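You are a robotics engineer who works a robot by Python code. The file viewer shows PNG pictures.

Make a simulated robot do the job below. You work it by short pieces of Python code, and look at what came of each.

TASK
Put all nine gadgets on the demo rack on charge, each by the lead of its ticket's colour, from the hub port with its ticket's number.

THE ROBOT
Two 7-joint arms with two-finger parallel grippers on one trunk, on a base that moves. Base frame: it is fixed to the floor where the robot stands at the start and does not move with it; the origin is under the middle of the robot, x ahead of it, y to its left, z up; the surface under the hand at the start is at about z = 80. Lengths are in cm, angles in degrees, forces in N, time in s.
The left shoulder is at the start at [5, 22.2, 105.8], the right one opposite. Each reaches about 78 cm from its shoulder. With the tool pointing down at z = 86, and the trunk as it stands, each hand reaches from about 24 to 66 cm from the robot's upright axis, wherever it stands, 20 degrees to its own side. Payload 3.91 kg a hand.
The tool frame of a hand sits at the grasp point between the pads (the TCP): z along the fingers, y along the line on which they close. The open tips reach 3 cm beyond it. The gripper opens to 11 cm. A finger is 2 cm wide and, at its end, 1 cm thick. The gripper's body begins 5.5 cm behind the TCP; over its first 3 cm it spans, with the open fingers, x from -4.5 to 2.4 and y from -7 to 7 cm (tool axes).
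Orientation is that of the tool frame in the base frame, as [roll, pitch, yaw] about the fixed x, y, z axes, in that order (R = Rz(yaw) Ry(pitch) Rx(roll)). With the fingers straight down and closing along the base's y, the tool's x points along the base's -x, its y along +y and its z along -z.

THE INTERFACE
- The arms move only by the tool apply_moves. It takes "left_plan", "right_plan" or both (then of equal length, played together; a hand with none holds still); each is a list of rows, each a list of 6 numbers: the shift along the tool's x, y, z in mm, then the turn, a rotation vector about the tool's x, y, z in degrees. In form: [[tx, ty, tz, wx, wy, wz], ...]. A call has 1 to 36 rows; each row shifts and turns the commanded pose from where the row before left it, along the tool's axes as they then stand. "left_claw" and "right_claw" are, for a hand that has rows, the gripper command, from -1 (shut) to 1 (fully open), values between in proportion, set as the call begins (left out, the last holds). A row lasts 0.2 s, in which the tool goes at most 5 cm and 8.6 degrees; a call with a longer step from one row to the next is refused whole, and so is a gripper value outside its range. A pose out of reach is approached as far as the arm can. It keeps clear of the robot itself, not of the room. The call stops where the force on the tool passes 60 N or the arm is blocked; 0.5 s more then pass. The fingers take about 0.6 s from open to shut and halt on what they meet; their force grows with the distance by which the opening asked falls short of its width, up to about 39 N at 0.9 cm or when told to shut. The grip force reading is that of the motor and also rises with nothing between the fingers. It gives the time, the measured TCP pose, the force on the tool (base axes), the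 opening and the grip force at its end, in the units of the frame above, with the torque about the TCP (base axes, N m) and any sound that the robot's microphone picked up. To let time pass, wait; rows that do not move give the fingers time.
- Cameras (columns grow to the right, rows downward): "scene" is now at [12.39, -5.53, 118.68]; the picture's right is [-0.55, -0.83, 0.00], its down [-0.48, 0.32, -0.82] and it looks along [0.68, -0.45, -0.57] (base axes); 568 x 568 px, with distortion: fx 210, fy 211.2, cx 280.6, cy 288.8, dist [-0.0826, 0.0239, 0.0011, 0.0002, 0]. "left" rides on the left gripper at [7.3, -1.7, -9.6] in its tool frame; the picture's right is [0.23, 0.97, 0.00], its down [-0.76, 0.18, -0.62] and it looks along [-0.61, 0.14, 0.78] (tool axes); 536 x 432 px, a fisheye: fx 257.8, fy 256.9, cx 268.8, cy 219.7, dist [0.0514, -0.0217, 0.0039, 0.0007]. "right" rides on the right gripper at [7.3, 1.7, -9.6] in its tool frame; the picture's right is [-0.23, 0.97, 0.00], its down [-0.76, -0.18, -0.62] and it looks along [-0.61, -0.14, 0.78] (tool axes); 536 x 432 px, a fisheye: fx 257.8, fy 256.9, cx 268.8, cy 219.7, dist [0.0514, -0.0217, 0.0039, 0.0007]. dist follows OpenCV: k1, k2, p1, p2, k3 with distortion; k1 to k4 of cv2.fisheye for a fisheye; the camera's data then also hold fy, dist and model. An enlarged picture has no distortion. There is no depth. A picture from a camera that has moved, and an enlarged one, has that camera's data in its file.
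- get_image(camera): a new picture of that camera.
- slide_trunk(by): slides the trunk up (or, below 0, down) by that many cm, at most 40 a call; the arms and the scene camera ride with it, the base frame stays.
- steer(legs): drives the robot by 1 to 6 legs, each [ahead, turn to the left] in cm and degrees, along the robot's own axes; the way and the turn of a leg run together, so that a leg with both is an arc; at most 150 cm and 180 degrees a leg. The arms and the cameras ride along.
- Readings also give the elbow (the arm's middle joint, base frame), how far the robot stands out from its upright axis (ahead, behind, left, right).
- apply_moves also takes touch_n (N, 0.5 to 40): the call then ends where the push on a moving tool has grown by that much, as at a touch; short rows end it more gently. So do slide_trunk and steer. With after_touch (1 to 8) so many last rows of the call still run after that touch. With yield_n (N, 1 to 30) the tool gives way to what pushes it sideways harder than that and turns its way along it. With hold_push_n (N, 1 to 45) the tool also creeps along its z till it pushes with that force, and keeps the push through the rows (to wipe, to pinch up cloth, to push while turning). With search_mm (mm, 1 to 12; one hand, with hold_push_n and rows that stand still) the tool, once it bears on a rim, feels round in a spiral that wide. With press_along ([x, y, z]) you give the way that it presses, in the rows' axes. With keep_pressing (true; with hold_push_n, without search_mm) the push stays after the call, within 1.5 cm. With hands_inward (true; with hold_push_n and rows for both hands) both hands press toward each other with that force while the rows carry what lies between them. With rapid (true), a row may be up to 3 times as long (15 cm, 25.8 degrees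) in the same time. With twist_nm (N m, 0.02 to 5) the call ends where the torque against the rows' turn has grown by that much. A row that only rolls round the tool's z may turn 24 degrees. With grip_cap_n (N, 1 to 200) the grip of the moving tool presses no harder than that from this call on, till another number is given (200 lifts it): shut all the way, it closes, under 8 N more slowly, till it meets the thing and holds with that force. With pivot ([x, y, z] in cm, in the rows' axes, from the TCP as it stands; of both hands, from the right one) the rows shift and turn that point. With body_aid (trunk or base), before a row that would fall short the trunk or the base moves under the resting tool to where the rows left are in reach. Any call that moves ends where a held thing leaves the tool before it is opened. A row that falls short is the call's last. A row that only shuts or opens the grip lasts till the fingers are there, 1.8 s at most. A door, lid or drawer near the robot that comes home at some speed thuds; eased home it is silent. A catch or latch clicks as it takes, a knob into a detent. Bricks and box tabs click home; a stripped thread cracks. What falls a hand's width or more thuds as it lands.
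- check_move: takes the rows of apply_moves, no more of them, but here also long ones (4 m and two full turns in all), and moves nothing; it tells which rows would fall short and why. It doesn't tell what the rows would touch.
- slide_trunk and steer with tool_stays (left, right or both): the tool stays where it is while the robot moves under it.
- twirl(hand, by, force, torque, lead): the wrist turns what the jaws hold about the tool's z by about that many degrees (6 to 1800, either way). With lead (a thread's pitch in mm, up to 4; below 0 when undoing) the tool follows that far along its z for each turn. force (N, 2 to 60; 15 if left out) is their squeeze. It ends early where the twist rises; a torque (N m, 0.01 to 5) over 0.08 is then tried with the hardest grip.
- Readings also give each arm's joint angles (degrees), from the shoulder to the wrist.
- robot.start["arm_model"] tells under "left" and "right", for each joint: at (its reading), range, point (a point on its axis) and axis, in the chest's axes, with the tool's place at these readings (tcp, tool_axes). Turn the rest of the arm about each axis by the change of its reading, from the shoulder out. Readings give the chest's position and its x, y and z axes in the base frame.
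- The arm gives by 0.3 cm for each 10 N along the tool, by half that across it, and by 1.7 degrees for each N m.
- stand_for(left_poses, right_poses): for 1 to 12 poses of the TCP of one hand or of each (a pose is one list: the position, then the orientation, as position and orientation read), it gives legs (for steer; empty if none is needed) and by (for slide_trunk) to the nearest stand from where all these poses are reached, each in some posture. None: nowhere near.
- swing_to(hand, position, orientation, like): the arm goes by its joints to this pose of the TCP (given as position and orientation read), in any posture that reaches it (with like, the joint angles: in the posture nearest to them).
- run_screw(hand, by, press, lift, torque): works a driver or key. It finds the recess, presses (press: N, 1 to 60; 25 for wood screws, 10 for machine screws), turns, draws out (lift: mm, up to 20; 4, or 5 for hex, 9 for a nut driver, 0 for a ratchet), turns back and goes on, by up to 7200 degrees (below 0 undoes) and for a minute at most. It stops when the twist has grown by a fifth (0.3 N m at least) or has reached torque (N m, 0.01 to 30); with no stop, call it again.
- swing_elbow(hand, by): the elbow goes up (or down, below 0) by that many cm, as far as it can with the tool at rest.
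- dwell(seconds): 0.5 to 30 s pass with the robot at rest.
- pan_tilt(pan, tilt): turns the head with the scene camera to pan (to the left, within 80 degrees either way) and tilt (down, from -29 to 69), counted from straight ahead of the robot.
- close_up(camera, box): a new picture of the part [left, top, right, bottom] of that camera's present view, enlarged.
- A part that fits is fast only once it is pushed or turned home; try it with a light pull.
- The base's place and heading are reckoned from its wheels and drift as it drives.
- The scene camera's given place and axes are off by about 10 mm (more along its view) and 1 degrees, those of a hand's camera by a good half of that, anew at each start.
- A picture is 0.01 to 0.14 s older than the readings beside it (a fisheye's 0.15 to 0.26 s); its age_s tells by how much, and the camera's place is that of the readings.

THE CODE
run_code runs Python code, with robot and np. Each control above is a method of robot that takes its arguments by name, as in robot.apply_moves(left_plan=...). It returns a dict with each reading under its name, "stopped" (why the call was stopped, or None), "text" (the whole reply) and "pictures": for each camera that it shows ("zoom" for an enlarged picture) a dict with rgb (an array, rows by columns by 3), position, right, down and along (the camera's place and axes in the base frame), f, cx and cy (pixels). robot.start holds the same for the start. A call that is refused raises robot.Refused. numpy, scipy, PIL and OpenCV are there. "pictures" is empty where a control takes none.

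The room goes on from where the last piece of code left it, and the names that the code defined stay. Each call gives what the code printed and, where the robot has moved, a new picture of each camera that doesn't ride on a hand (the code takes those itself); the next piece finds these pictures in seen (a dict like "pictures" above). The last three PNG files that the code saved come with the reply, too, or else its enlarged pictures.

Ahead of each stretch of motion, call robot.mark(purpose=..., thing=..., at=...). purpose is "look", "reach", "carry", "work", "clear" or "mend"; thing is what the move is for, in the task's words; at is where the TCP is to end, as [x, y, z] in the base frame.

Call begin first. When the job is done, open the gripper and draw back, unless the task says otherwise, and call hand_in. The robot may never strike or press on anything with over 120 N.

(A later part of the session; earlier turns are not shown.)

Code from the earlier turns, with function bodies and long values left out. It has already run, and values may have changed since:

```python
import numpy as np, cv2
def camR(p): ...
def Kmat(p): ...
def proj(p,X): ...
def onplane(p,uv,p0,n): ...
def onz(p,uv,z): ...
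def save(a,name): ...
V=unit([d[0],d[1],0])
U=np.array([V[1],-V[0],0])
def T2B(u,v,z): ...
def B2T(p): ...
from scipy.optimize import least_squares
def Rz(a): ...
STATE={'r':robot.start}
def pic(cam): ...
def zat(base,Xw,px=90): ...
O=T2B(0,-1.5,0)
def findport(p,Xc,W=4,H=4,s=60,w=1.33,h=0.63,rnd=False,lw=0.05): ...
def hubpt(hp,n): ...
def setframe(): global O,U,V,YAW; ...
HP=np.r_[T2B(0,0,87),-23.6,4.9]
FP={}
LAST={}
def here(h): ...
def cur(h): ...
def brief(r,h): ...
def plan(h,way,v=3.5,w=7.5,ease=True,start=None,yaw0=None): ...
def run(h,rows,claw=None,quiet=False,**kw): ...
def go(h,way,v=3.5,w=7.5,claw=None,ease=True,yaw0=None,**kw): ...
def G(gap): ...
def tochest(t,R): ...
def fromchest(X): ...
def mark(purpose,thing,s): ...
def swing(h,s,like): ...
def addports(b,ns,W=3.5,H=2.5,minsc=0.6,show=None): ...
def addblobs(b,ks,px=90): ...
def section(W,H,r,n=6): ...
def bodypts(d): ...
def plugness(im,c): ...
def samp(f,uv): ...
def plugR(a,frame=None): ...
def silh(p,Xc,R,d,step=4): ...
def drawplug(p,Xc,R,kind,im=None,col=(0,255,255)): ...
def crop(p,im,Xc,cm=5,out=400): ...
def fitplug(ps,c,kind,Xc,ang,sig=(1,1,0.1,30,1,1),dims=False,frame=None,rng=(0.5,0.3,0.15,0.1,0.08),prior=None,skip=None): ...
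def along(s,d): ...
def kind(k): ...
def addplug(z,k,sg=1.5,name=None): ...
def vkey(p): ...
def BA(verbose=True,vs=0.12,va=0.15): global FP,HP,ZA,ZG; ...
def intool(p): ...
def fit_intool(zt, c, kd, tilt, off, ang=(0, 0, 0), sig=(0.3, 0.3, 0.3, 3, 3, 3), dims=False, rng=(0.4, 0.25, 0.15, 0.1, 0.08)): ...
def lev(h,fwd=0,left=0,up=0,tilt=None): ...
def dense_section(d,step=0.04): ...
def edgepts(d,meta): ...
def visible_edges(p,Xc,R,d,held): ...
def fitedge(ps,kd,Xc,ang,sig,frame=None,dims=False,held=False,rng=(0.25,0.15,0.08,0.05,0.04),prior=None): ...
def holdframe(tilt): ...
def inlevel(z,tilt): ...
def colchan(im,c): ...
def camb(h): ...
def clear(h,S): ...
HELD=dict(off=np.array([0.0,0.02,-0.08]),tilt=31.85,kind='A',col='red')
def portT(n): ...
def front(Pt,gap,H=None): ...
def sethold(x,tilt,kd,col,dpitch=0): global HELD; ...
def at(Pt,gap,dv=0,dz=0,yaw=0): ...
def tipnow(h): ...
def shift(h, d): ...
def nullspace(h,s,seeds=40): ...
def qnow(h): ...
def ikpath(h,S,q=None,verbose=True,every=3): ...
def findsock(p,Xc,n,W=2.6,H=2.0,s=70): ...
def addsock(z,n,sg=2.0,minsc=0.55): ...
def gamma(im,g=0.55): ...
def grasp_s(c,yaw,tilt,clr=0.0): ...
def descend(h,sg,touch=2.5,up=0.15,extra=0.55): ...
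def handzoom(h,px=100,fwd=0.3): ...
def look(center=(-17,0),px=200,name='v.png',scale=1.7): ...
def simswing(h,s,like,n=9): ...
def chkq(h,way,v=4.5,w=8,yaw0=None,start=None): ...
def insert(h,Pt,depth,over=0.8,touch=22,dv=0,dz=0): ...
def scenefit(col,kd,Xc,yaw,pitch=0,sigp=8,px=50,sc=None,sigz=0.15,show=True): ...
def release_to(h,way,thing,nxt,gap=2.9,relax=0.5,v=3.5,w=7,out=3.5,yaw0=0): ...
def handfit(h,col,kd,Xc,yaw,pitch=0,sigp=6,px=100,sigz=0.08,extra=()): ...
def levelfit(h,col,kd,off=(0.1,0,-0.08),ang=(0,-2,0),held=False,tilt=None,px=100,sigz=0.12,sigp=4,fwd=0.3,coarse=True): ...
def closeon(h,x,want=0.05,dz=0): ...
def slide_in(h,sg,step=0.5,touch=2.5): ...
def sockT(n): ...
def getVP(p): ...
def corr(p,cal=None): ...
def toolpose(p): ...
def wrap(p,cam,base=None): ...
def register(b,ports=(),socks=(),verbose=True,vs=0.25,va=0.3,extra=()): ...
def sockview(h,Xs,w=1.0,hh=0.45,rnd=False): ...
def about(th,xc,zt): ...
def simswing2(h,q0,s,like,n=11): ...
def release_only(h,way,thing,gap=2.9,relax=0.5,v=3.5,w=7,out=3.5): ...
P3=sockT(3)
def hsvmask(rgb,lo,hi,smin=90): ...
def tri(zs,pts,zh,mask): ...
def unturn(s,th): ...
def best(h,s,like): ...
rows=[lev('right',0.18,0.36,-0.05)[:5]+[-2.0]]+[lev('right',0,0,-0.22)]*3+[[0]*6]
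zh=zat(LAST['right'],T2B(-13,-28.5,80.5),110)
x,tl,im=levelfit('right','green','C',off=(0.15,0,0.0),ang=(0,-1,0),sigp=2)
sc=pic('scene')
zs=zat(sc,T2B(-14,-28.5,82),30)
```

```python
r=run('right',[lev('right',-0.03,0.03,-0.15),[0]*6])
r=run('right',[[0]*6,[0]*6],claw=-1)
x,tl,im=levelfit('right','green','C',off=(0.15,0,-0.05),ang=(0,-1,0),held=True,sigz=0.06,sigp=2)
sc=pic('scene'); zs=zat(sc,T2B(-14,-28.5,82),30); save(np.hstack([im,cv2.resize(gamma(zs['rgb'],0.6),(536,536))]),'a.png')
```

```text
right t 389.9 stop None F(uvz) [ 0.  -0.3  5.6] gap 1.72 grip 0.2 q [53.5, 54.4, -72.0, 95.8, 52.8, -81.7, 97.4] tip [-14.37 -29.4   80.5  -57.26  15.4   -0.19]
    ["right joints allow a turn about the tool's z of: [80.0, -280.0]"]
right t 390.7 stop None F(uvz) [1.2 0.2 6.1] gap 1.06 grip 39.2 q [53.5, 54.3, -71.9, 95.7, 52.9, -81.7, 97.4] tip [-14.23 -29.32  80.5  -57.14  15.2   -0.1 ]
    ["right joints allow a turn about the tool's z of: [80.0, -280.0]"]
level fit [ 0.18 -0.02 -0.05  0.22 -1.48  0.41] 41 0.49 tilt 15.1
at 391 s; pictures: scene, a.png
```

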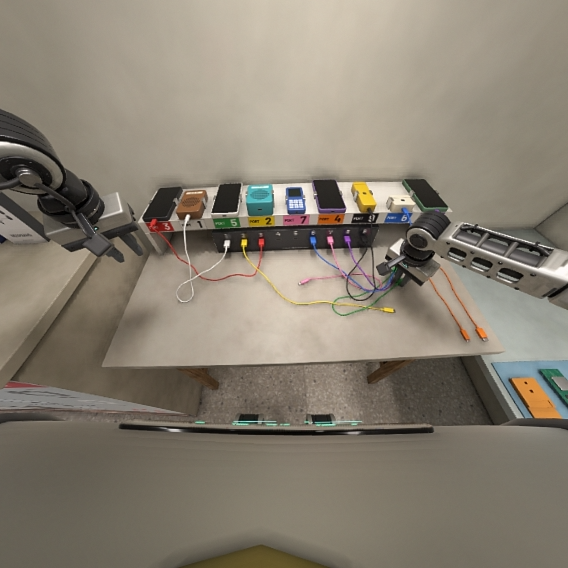

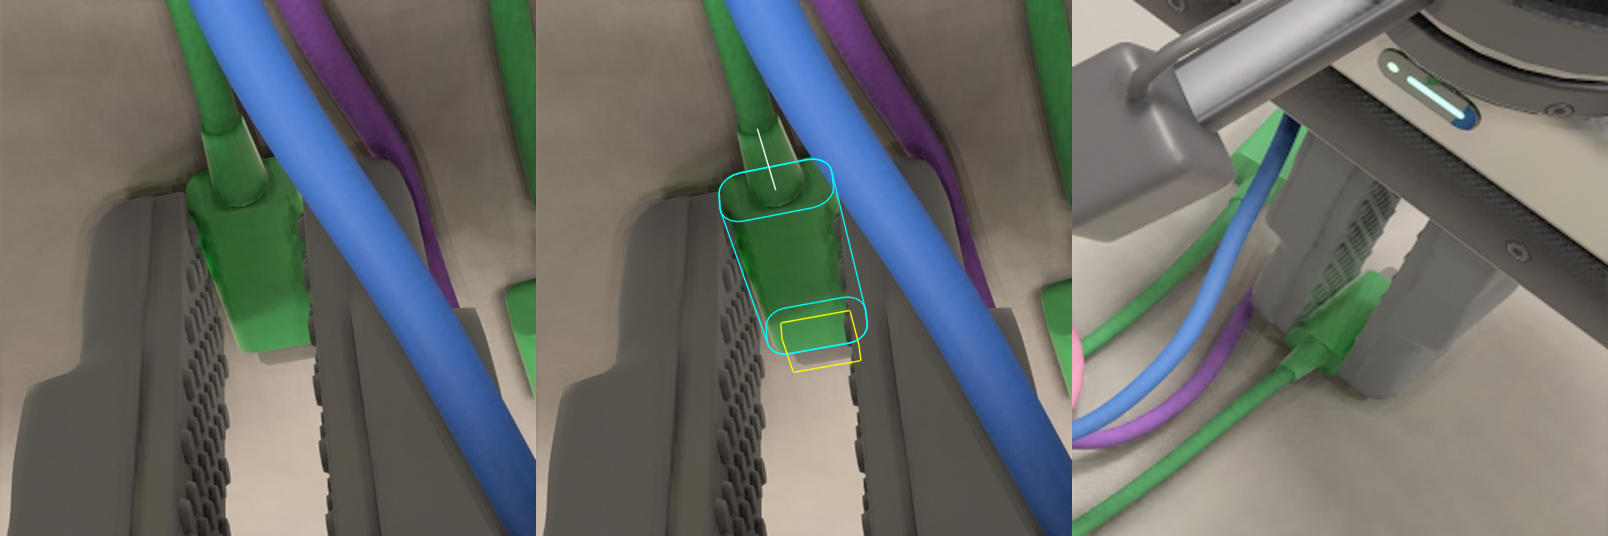

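```python
x2=x.copy(); x2[3]=0; x2[5]=0; x2[4]=0; sethold(x2,tl,'C','green')
def sceneobs(sc=None,ports=(4,5),socks=(3,4,5,6)):
    sc=sc or pic('scene'); ob={}
    for n in ports:
        Xp=hubpt(HP,n); z=zat(sc,Xp,40); Xf,uv,s_,im=findport(z,Xp,3.4,2.6,60,w=1.38,h=0.63); ob[f'p{n}']=(Xp,z,uv,s_,B2T(Xf)-B2T(Xp))
    for n in socks:
        Xp=FP[f'g{n}']; z=zat(sc,Xp,40); Xf,uv,s_,im=findsock(z,Xp,n); ob[f'g{n}']=(Xp,z,uv,s_,B2T(Xf)-B2T(Xp))
    for k,o in ob.items(): print(k,round(float(o[3]),2),o[4])
    return ob
REF=sceneobs()
way=[(-15.2,-29.9,81.6,-57,15),(-20,-32,84.5,-55,15),(-27,-25,89,-40,12),(-28,-11,93,-10,10)]
rows,S=plan('right',way,3.5,7.5); clear('right',S); txt=chkq('right',way); print(txt,len(rows))
if 'every row' in txt:
    mark('carry','green lead, gadget plug',at(P3,0))
    r=go('right',way,3.5,7.5)
    here('right'); x,tl,im=levelfit('right','green','C',off=HELD['x'][:3],ang=(0,-1,0),held=True,tilt=HELD['tilt'],sigz=0.06,sigp=2); save(im,'a.png')
    look((-18,-10),190,'v.png',1.5)
```

```text
p4 0.9 [ 0.   -0.01  0.  ]
p5 0.9 [-0.   -0.03 -0.02]
g3 0.98 [-0.   -0.03  0.01]
g4 0.84 [ 0.   -0.    0.03]
g5 0.74 [ 0.   -0.    0.01]
g6 0.86 [0.   0.01 0.02]
body max u -8.2, body/camera min z 89.3, tips min z 81.42
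every row is in reach 11
right t 393.3 stop None F(uvz) [-0.3 -0.2 -0.4] gap 1.06 grip 38.6 q [61.7, 47.6, -70.3, 138.1, 66.0, -103.0, 90.9] tip [-28.18 -10.84  92.83  -9.74   9.7   -0.2 ]
    ["right joints allow a turn about the tool's z of: [80.0, -270.0]"]
level fit [ 0.15  0.01 -0.03 -0.3  -1.    0.37] 42 0.11 tilt 15.1
at 393 s; pictures: scene, a.png, v.png
```

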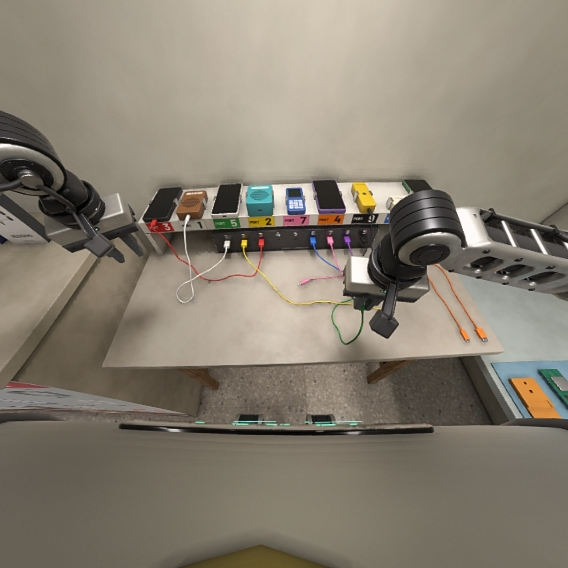

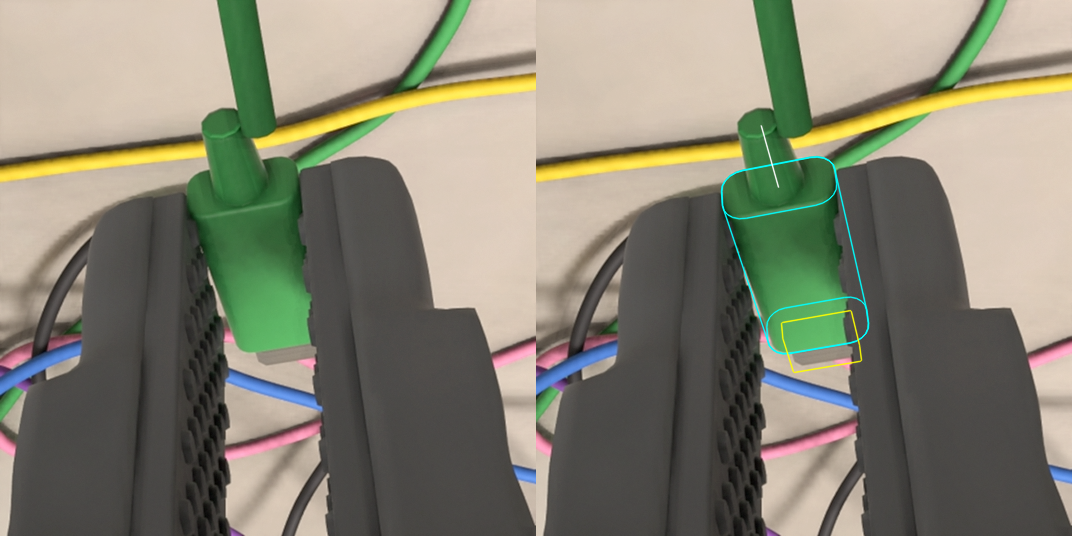

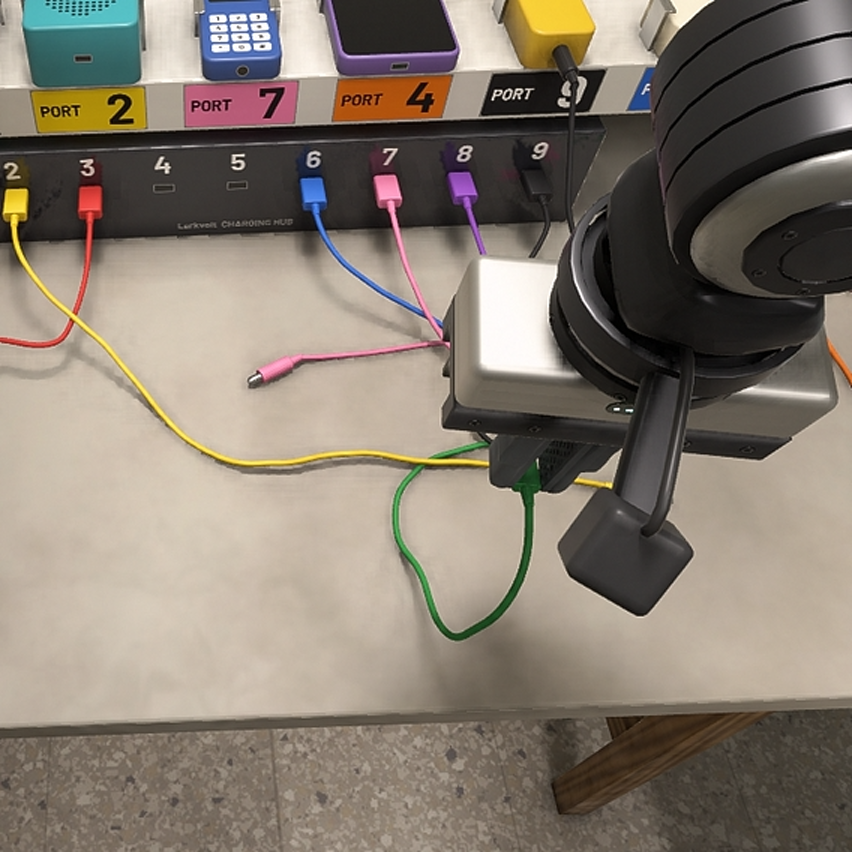

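```python
here('right'); z,s=handzoom('right',110,-0.8); sc=pic('scene'); t,R=toolpose(LAST['right']); zs=zat(sc,t+R@np.array([2,0,3.]),30)
save(np.hstack([gamma(z['rgb'],0.7),cv2.resize(gamma(zs['rgb'],0.7),(536,536))]),'a.png')
```

```text
at 393 s; pictures: a.png
```

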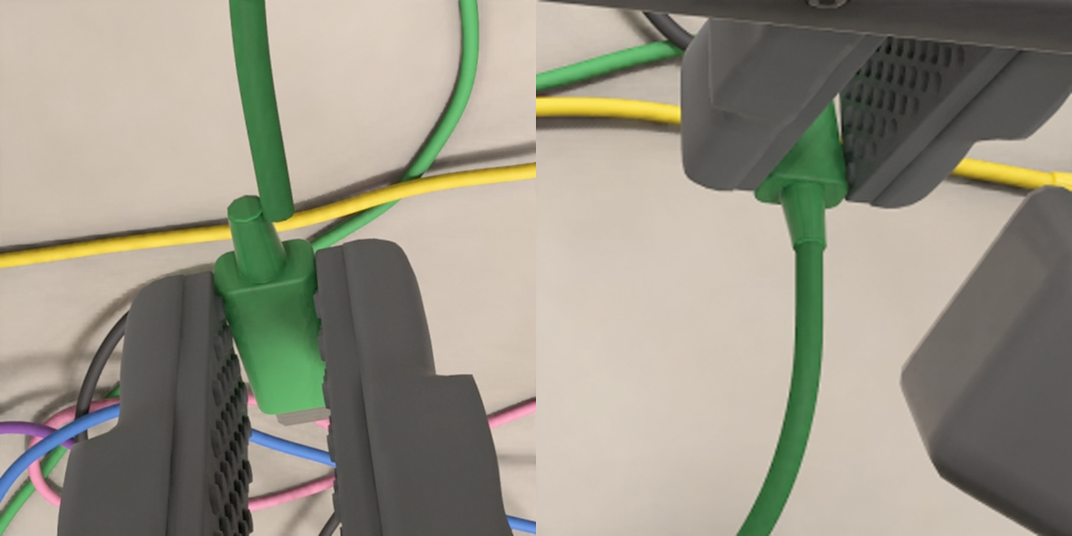

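```python
mark('carry','green lead, gadget plug',at(P3,0))
r=robot.steer(legs=[[0,12]]); STATE['r']=r; brief(r,'right'); print(r['robot x, y, heading'],r['stopped'],r['stands out'])
sc=pic('scene'); ob=sceneobs(sc); look((-18,-5),190,'v.png',1.5)
```

```text
right t 394.8 stop None F(uvz) [0.8 1.2 0.3] gap 1.06 grip 38.4 q [61.6, 47.6, -70.3, 138.1, 65.9, -103.0, 91.1] tip [-25.5   -3.82  92.86   2.67   9.7   -0.1 ]
[18.0, -18.6, -12.6] None [43.3, 29.3, 56.6, 49.6]
p4 0.9 [-0.    0.32  0.02]
p5 0.9 [0.   0.31 0.02]
g3 0.98 [-0.    0.31 -0.04]
g4 0.85 [0.   0.32 0.01]
g5 0.73 [0.   0.35 0.06]
g6 0.87 [0.   0.37 0.09]
at 395 s; pictures: scene, v.png
```

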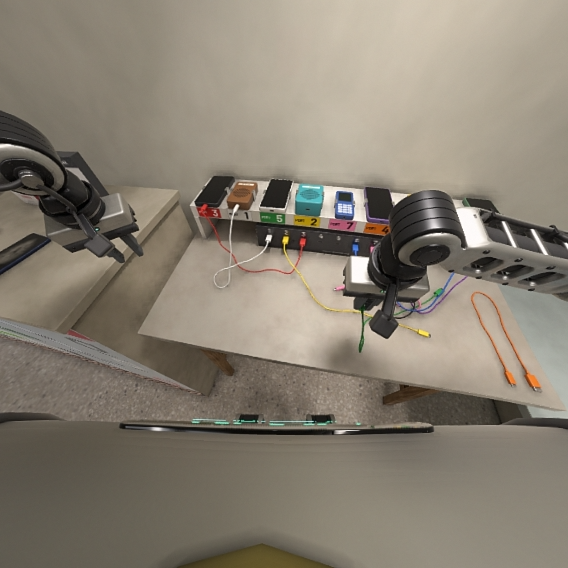

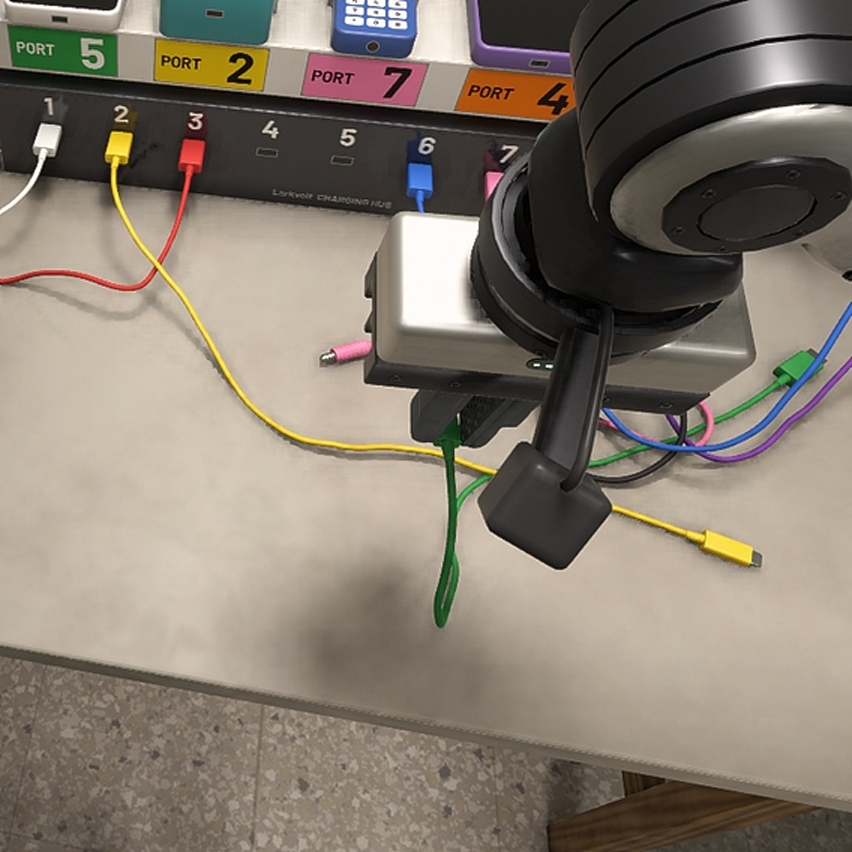

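```python
def redrift(ob):
    global O,U,V,YAW,HP
    rb=STATE['r']['robot x, y, heading']; C=np.array([rb[0],rb[1],0.])
    f=lambda w,X:C+Rz(w[2])@(X-C)+np.array([w[0],w[1],0])
    good=[o for o in ob.values() if o[3]>0.7]
    def res(w): return np.concatenate([(proj(corr(z),f(w,Xp))-uv)/z['f']*np.linalg.norm(Xp-z['pos0'])/0.03 for Xp,z,uv,_,_ in good]+[w/[0.2,0.2,0.5]])
    w=least_squares(res,np.zeros(3),loss='soft_l1').x; print('drift',w,'res',np.abs(res(w)[:-3]).max()*0.03)
    o3=f(w,np.r_[O[:2],0]); O=np.array(O,float); O[:2]=o3[:2]; U=Rz(w[2])@U; V=Rz(w[2])@V; YAW=YAW+w[2]
    HP=np.array(HP,float); HP[:3]=f(w,HP[:3].copy()); HP[3]+=w[2]
    for k in FP: FP[k]=f(w,np.array(FP[k],float))
print(O,U,V,YAW,portT(5),sockT(3)); redrift(ob); print(O,U,V,YAW,portT(5),sockT(3)); ob=sceneobs()
P3=sockT(3)
way=[(-27,8,99,25,18),(-26,21,107,50,30)]
rest=[(-16,21,102,25,22),(-7,19.8,96,4,15),at(P3,2.2),at(P3,0.7),at(P3,-1.3)]
rows,S=plan('right',way+rest,3.5,7.5); ikpath('right',S); print(chkq('right',way+rest)); print(cur('left'))
```

```text
[ 70.6  -47.42   0.  ] [ 0.92 -0.39  0.  ] [0.39 0.92 0.  ] -22.98884666683089 [ 0.  0. 85.] [ 0.01 19.6  94.15]
drift [ 0.02 -0.02  0.32] res 0.028992460045851976
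[ 70.78 -47.14   0.  ] [ 0.92 -0.39  0.  ] [0.39 0.92 0.  ] -22.67147889235327 [ 0.  0. 85.] [ 0.01 19.6  94.15]
p4 0.89 [-0.   -0.01 -0.02]
p5 0.9 [ 0.   -0.01 -0.02]
g3 0.98 [ 0.   -0.02 -0.01]
g4 0.85 [0.   0.   0.01]
g5 0.73 [-0.    0.02  0.02]
g6 0.88 [-0.    0.01  0.01]
  [-26.  -2.  94.   5.  11.] [ 73.  46. -81. 138.  69. -97.  94.] e0.0 elb [-27. -31. 112.] wr [-30.  -3. 115.]
  [-27.   6.  98.  21.  16.] [ 96.  29. -94. 135.  77. -86.  95.] e0.0 elb [-22. -23. 121.] wr [-33.   4. 119.]
  [-27.  15. 103.  38.  24.] [106.  17. -93. 126.  80. -79.  84.] e0.0 elb [-22. -17. 127.] wr [-34.   9. 123.]
  [-23.  21. 106.  44.  28.] [107.  11. -91. 113.  80. -75.  71.] e0.0 elb [-22. -14. 127.] wr [-31.  14. 125.]
  [-16.  21. 102.  24.  22.] [101.   6. -95.  93.  80. -79.  75.] e0.0 elb [-22. -11. 124.] wr [-23.  18. 122.]
  [-8. 20. 96.  5. 15.] [ 92.   0. -95.  67.  80. -82.  73.] e0.0 elb [-22.  -8. 119.] wr [-13.  19. 118.]
  [-1. 20. 94.  0. 15.] [ 86.  -9. -89.  39.  74. -80.  59.] e0.0 elb [-23.  -4. 117.] wr [ -6.  20. 115.]
every row is in reach
[-25.16  44.33  98.54  37.46  15.55  -0.16]
at 395 s; pictures: scene, 1242_zoom.png, 1243_zoom.png, 1244_zoom.png
```

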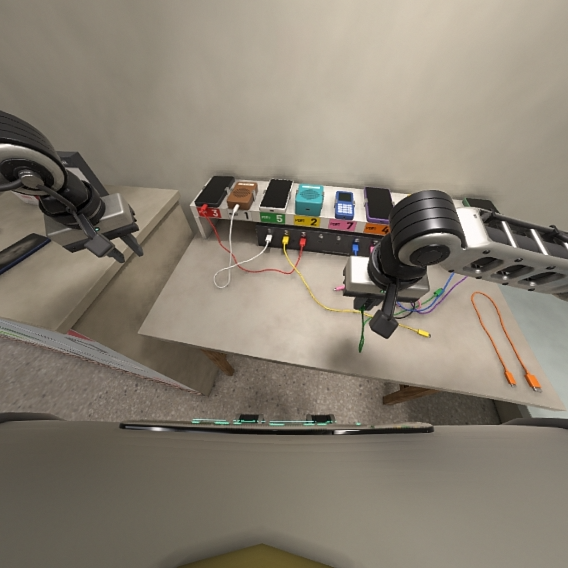

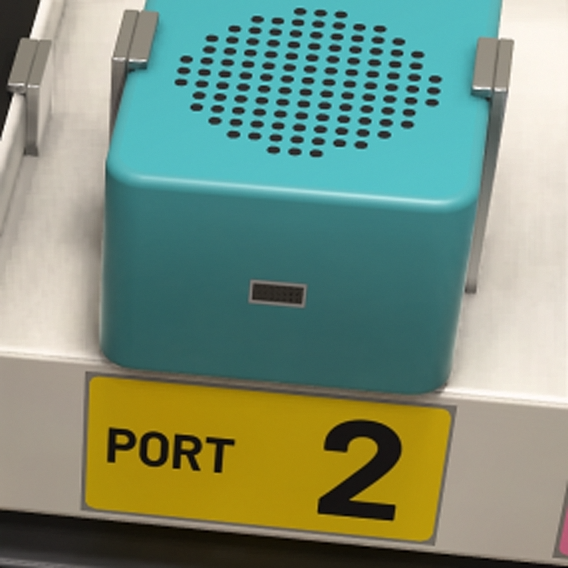

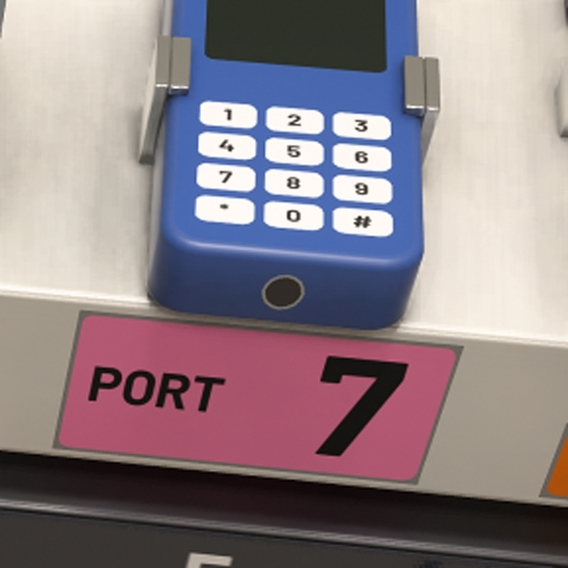

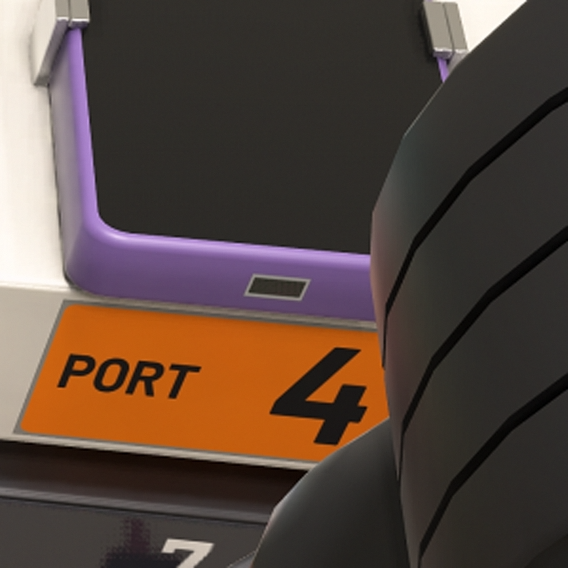

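```python
way=[(-28,10,96,25,18),(-28,24,103,50,30)]
rows,S=plan('right',way,3,7.5); txt=chkq('right',way+rest); print(txt); ikpath('right',S)
if 'every row' in txt:
    r=go('right',way,3,7.5)
    here('right'); save(LAST['right']['rgb'],'a.png'); look((-18,-5),190,'v.png',1.5)
```

```text
every row is in reach
  [-26.  -3.  93.   5.  10.] [ 72.  47. -81. 138.  68. -97.  94.] e0.0 elb [-27. -32. 112.] wr [-30.  -3. 115.]
  [-28.   5.  95.  17.  15.] [ 90.  30. -97. 135.  71. -88. 100.] e0.0 elb [-22. -23. 118.] wr [-33.   3. 116.]
  [-28.  13.  97.  30.  20.] [ 99.  15. -98. 128.  72. -81.  95.] e0.0 elb [-21. -16. 122.] wr [-35.   9. 118.]
  [-28.  21. 101.  44.  27.] [103.   7. -95. 119.  72. -76.  83.] e0.0 elb [-22. -12. 125.] wr [-35.  14. 121.]
  [-28.  24. 103.  50.  30.] [103.   4. -93. 115.  72. -74.  76.] e0.0 elb [-22. -10. 125.] wr [-35.  16. 122.]
right t 397.7 stop None F(uvz) [ 0.  -0.6  0.5] gap 1.06 grip 39.1 q [86.7, 2.5, -79.9, 115.4, 62.5, -90.6, 69.8] tip [-28.15  24.11 103.17  50.12  30.2   -0.09]
    ["right joints allow a turn about the tool's z of: [120.0, -250.0]"]
at 398 s; pictures: scene, a.png, v.png
```

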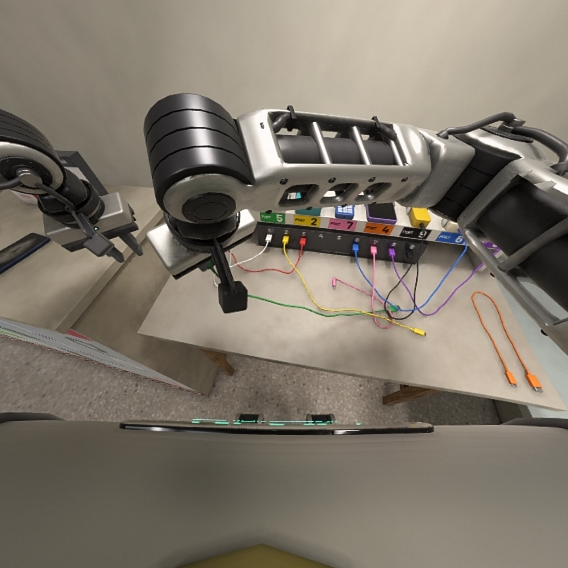

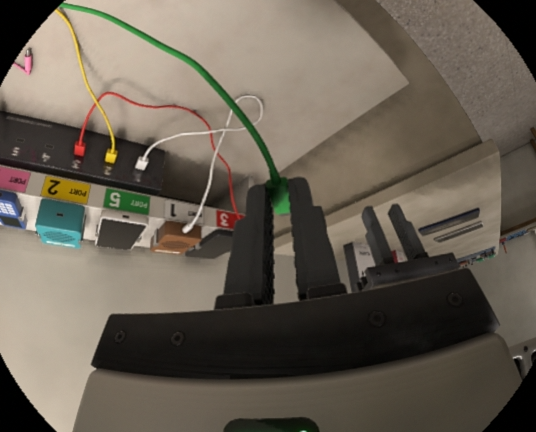

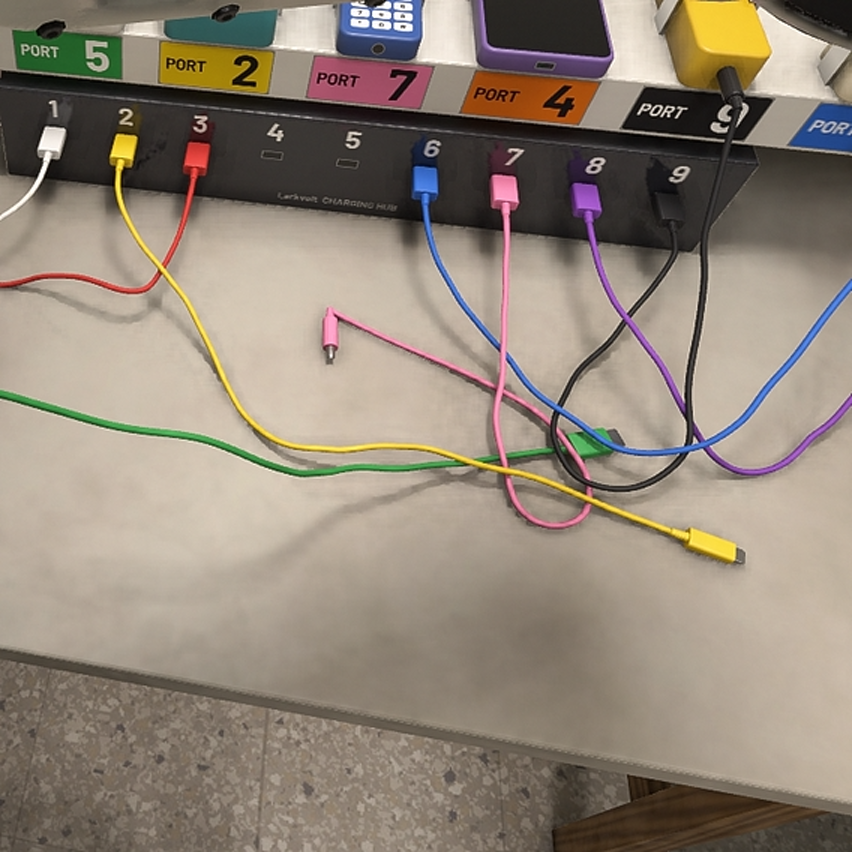

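```python
wl=[(-17,45,104,30,15),(-9,44,108,25,15)]
rows,S=plan('left',wl,4,7); clear('left',S); print(chkq('left',wl)); ikpath('left',S)
wr=[(-31,32,103,65,36),(-32,40,103,75,42)]
rows,S=plan('right',wr,2,7); print(chkq('right',wr)); ikpath('right',S)
```

```text
body max u -99.0, body/camera min z 107.1, tips min z 99.27
every row is in reach
  [-24.  45. 100.  36.  15.] [ 109.   71. -106.  120.  -99.   84. -104.] e0.0 elb [-52.  58. 121.] wr [-29.  41. 121.]
  [-16.  45. 105.  29.  15.] [ 106.   58.  -96.  100.  -94.   88. -120.] e0.0 elb [-46.  55. 123.] wr [-21.  42. 126.]
  [ -9.  44. 108.  25.  15.] [ 108.   45.  -97.   79.  -90.   88. -131.] e0.0 elb [-41.  52. 125.] wr [-14.  42. 129.]
every row is in reach
  [-28.  25. 103.  52.  31.] [ 93.   3. -85. 115.  66. -84.  71.] e0.0 elb [-22.  -9. 120.] wr [-35.  16. 122.]
  [-30.  30. 103.  62.  34.] [ 97.  -3. -89. 109.  66. -72.  66.] e0.0 elb [-23.  -6. 122.] wr [-36.  19. 121.]
  [-32.  36. 103.  70.  39.] [ 95. -10. -90. 100.  63. -65.  57.] e0.0 elb [-24.  -3. 121.] wr [-36.  23. 120.]
  [-32.  40. 103.  75.  42.] [ 91. -15. -89.  92.  60. -61.  49.] e0.0 elb [-25.  -1. 119.] wr [-36.  26. 119.]
at 398 s; pictures: scene
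```

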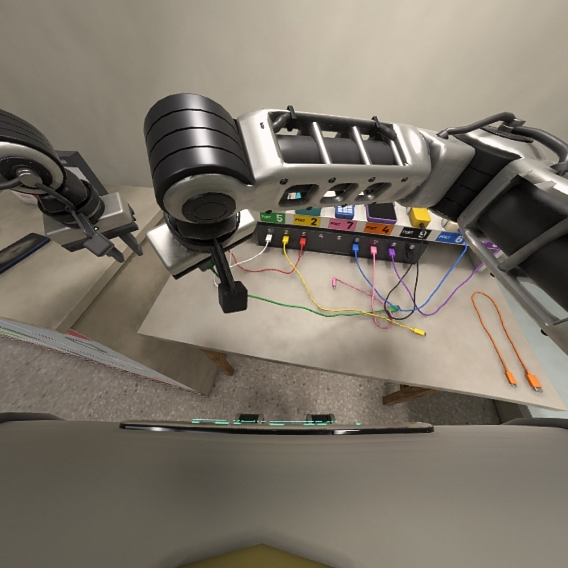

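```python
mark('clear','room for the green lead',wl[-1]); r=go('left',wl,4,7)
mark('carry','green lead, gadget plug',at(P3,0))
r=go('right',wr,1.5,7,ease=False,touch_n=6)
here('right'); save(LAST['right']['rgb'],'a.png'); look((-18,-2),190,'v.png',1.5)
```

```text
left t 400.0 stop None F(uvz) [ 0.9 -0.2  0.2] gap 2.76 grip 0.1 q [114.7, 43.8, -108.1, 79.4, -83.9, 82.8, -131.3] tip [ -8.95  43.95 108.11  25.07  15.    -0.  ]
    ["left joints allow a turn about the tool's z of: [40.0, -300.0]"]
right t 406.8 stop None F(uvz) [ 0.5  0.  -0.2] gap 1.06 grip 39.0 q [82.8, -15.8, -83.9, 91.2, 55.0, -67.2, 45.0] tip [-32.12  40.05 102.78  74.97  41.5    0.  ]
    ["right joints allow a turn about the tool's z of: [110.0, -230.0]"]
at 407 s; pictures: scene, a.png, v.png
```

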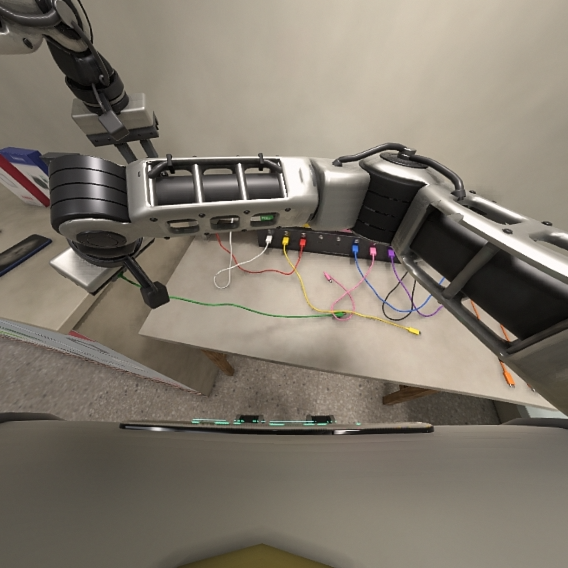

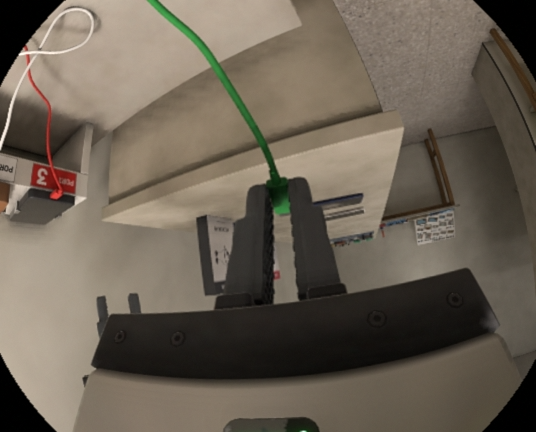

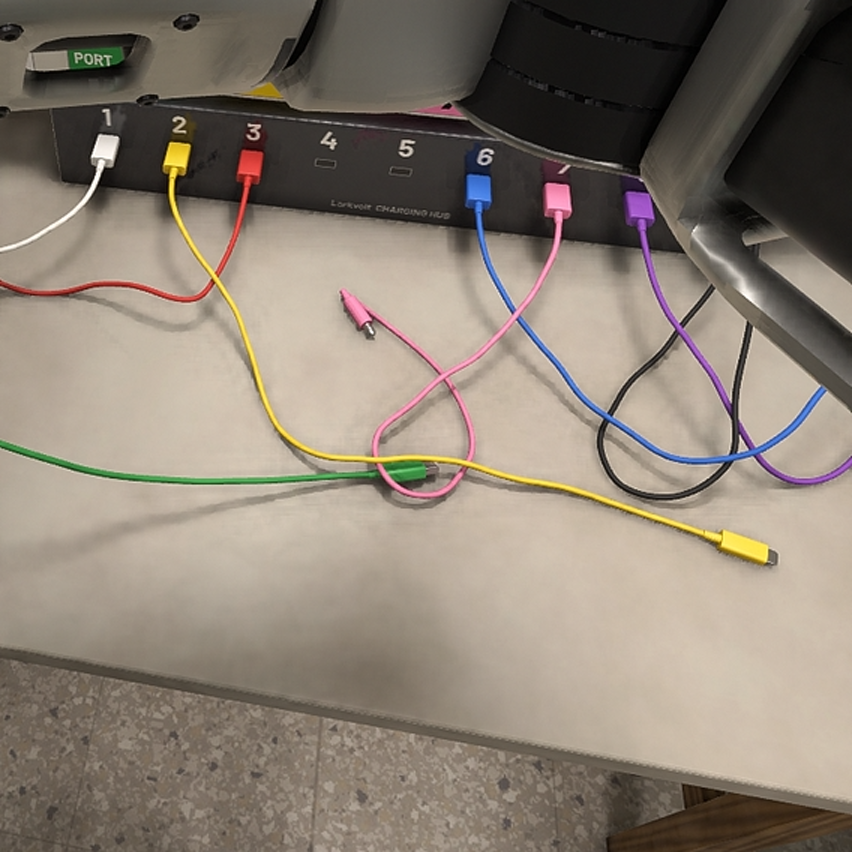

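```python
sc=pic('scene'); zs=zat(sc,T2B(-20,-3.5,80.5),45); save(cv2.resize(gamma(zs['rgb'],0.8),None,fx=1.6,fy=1.6,interpolation=cv2.INTER_CUBIC),'a.png')
here('left'); zl=zat(LAST['left'],T2B(-20,-3.5,80.5),45); save(LAST['left']['rgb'],'b.png')
for wr in ([(-31.7,46.8,105,80,60)],[(-35,47,102,88,55)],[(-38,46,98,95,50)]):
    rows,S=plan('right',wr,2,7); print(chkq('right',wr)); ikpath('right',S[-2:])
```

```text
every row is in reach
  [-32.  46. 105.  79.  58.] [ 79. -18. -86.  86.  42. -50.  45.] e0.0 elb [-26.   0. 113.] wr [-35.  28. 117.]
  [-32.  47. 105.  80.  60.] [ 78. -19. -86.  84.  40. -48.  45.] e0.0 elb [-26.   1. 113.] wr [-35.  28. 116.]
every row is in reach
  [-35.  46. 102.  86.  53.] [ 77. -20. -87.  84.  49. -49.  35.] e0.0 elb [-27.   1. 113.] wr [-36.  29. 115.]
  [-35.  47. 102.  88.  55.] [ 76. -21. -87.  82.  49. -46.  33.] e0.0 elb [-27.   2. 112.] wr [-36.  29. 115.]
every row is in reach
  [-37.  45.  99.  93.  49.] [ 74. -21. -89.  83.  55. -49.  27.] e0.0 elb [-27.   1. 111.] wr [-37.  29. 113.]
  [-38.  46.  98.  95.  50.] [ 72. -21. -89.  81.  55. -47.  23.] e0.0 elb [-28.   2. 110.] wr [-37.  29. 112.]
at 407 s; pictures: scene, a.png, b.png
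```

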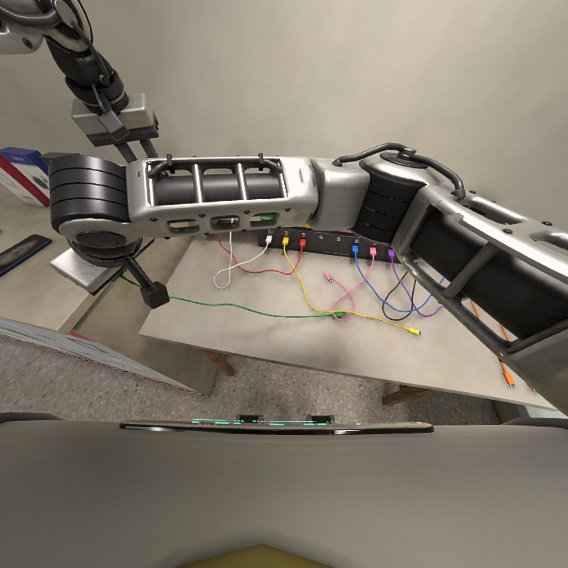

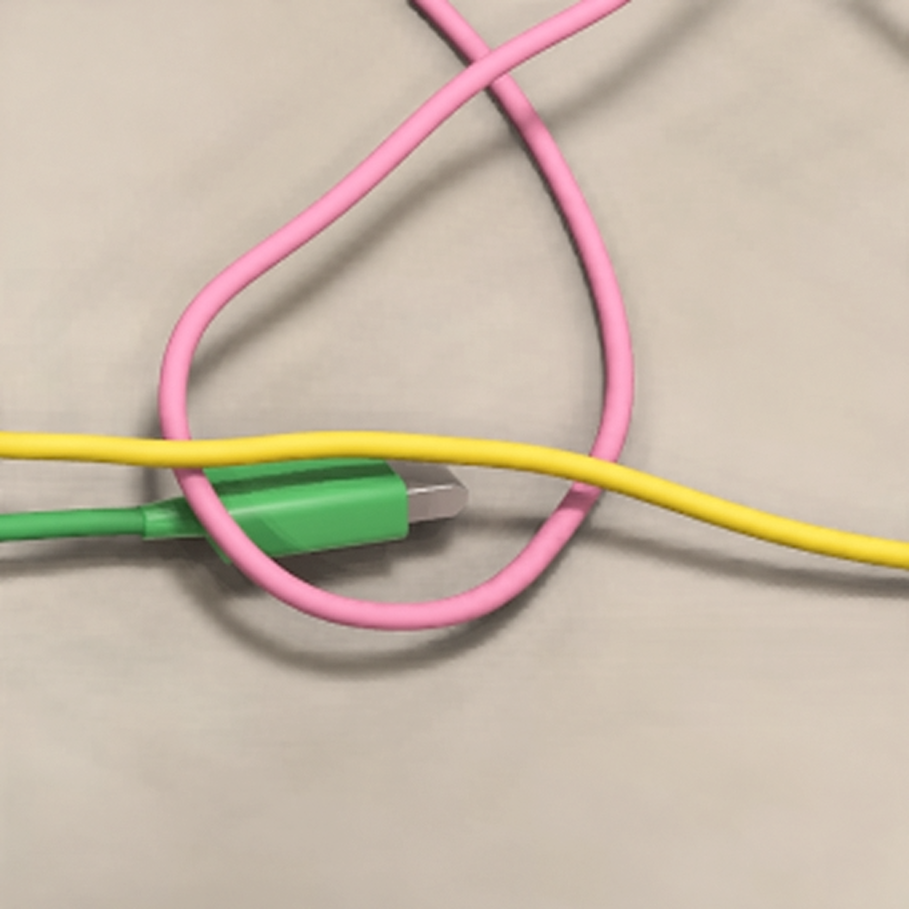

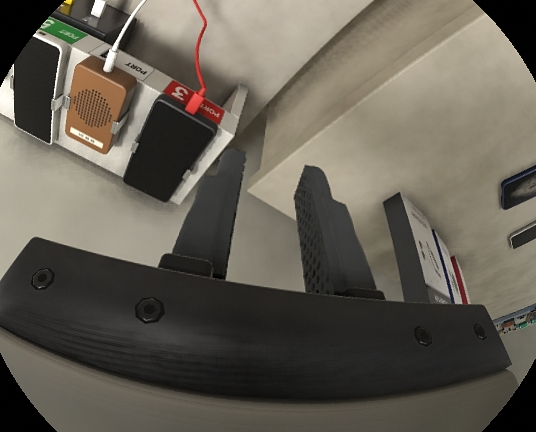

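```python
def ray(p,uv):
    p=corr(p); a=np.array(p['position']); b=onz(p,np.array(uv,float),a[2]-10); d=b-a; return a,d/np.linalg.norm(d)
def tri2(r1,r2):
    A=np.zeros((3,3));B=np.zeros(3)
    for a,d in(r1,r2): M=np.eye(3)-np.outer(d,d); A+=M; B+=M@a
    X=np.linalg.solve(A,B); return X,np.linalg.norm(np.cross(X-r1[0],r1[1]))
here('right')
X,e=tri2(ray(LAST['left'],(248,187)),ray(LAST['right'],(103,207))); print(B2T(X),e)
X,e=tri2(ray(sc,(72,333)),ray(LAST['right'],(402,113))); print(B2T(X),e)
```

```text
Traceback (most recent call last):
  File "code187", line 2, in ray
    p=corr(p); a=np.array(p['position']); b=onz(p,np.array(uv,float),a[2]-10); d=b-a; return a,d/np.linalg.norm(d)
                                            ~~~^^^^^^^^^^^^^^^^^^^^^^^^^^^^^^
  File "code187", line 2, in ray
    p=corr(p); a=np.array(p['position']); b=onz(p,np.array(uv,float),a[2]-10); d=b-a; return a,d/np.linalg.norm(d)
  File "code88", line 11, in corr
    w=getVP(p) if cal is None else None
      ~~~~~^^^
  File "code88", line 3, in getVP
    w=VP.get(vkey(p))
             ~~~~^^^
RecursionError: maximum recursion depth exceeded
at 407 s; pictures: none, as the robot has not moved
```

```python
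import dis,types
users=[k for k,f in list(globals().items()) if isinstance(f,types.FunctionType) and ('ray' in f.__code__.co_names or any(isinstance(c,types.CodeType) and 'ray' in c.co_names for c in f.__code__.co_consts))]
print(users); dis.dis(onplane); dis.dis(onz); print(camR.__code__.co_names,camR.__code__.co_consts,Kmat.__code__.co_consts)
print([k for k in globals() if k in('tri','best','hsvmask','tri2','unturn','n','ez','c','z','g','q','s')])
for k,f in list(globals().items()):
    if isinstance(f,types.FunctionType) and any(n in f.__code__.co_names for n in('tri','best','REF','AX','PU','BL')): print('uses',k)
```

```text
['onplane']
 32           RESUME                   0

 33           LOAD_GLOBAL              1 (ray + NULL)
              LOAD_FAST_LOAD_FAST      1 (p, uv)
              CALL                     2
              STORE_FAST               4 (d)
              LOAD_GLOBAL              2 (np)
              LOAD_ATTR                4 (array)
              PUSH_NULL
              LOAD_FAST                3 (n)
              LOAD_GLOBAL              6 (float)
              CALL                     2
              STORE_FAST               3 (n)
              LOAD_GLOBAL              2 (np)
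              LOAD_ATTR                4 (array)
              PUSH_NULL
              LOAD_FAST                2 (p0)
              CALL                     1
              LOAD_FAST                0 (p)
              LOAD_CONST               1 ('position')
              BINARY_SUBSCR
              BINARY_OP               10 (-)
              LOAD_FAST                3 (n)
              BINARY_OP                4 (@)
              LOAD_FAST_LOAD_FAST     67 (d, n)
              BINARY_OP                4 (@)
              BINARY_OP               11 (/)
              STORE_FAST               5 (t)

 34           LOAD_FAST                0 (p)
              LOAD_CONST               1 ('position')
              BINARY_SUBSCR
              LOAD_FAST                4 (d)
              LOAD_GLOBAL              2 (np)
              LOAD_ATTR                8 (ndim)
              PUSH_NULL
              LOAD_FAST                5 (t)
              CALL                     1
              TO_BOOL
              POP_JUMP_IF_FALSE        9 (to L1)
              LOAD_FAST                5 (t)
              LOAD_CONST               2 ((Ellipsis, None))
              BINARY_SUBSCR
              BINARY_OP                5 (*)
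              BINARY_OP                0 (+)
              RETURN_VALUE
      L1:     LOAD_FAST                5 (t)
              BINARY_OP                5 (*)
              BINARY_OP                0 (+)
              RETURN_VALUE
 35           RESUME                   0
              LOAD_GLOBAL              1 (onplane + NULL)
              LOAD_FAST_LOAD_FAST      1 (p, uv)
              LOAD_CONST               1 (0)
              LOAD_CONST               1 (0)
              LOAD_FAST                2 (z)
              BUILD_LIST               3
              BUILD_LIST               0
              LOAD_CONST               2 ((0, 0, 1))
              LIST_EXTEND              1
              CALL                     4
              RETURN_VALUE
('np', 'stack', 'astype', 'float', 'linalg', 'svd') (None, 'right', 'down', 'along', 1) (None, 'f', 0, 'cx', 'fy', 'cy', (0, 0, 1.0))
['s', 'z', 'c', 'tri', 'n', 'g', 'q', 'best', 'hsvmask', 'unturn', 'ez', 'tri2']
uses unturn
at 407 s; pictures: none, as the robot has not moved
```

```python
def ray(p,uv):
    uv=np.array(uv,float); one=uv.ndim==1; a=uv.reshape(-1,1,2); K=Kmat(p); m=p.get('model')
    if m=='fisheye': xy=cv2.fisheye.undistortPoints(a,K,np.array(p['dist'],float).reshape(4,1)).reshape(-1,2)
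    elif m=='radial': xy=cv2.undistortPointsIter(a,K,np.array(p['dist'],float),None,None,(cv2.TERM_CRITERIA_COUNT,60,0)).reshape(-1,2)
    else: xy=(a.reshape(-1,2)-[K[0,2],K[1,2]])/[K[0,0],K[1,1]]
    d=np.c_[xy,np.ones(len(xy))]@camR(p).T; d/=np.linalg.norm(d,axis=1,keepdims=True)
    return d[0] if one else d
for p,uv in((sc,(72,333)),(LAST['right'],(402,113)),(zs,(100,200))): print(p.get('model'),proj(p,onz(p,uv,80.)))
cray=lambda p,uv:(np.array(corr(p)['position']),ray(corr(p),uv))
X,e=tri2(cray(LAST['left'],(248,187)),cray(LAST['right'],(103,207))); print(B2T(X),e)
X,e=tri2(cray(sc,(62,330)),cray(LAST['right'],(402,113))); print(B2T(X),e)
```

```text
radial [ 72. 333.]
fisheye [402. 113.]
None [100. 200.]
[ 7.8  51.9  91.81] 0.31148361245161704
[-41.95  51.01  94.88] 0.47074775335349905
at 407 s; pictures: none, as the robot has not moved
```

```python
wr=[(-35,47,103,88,55)]
r=go('right',wr,1.0,5,ease=False,touch_n=6)
look((-18,-2),150,'v.png',1.5)
```

```text
right t 410.2 stop None F(uvz) [-0.4  0.1 -0.2] gap 1.06 grip 38.8 q [76.8, -20.8, -86.1, 82.2, 49.5, -47.3, 33.0] tip [-35.05  47.06 102.83  87.94  55.1   -0.23]
    ["right joints allow a turn about the tool's z of: [50.0, -230.0]"]
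at 410 s; pictures: scene, v.png
```

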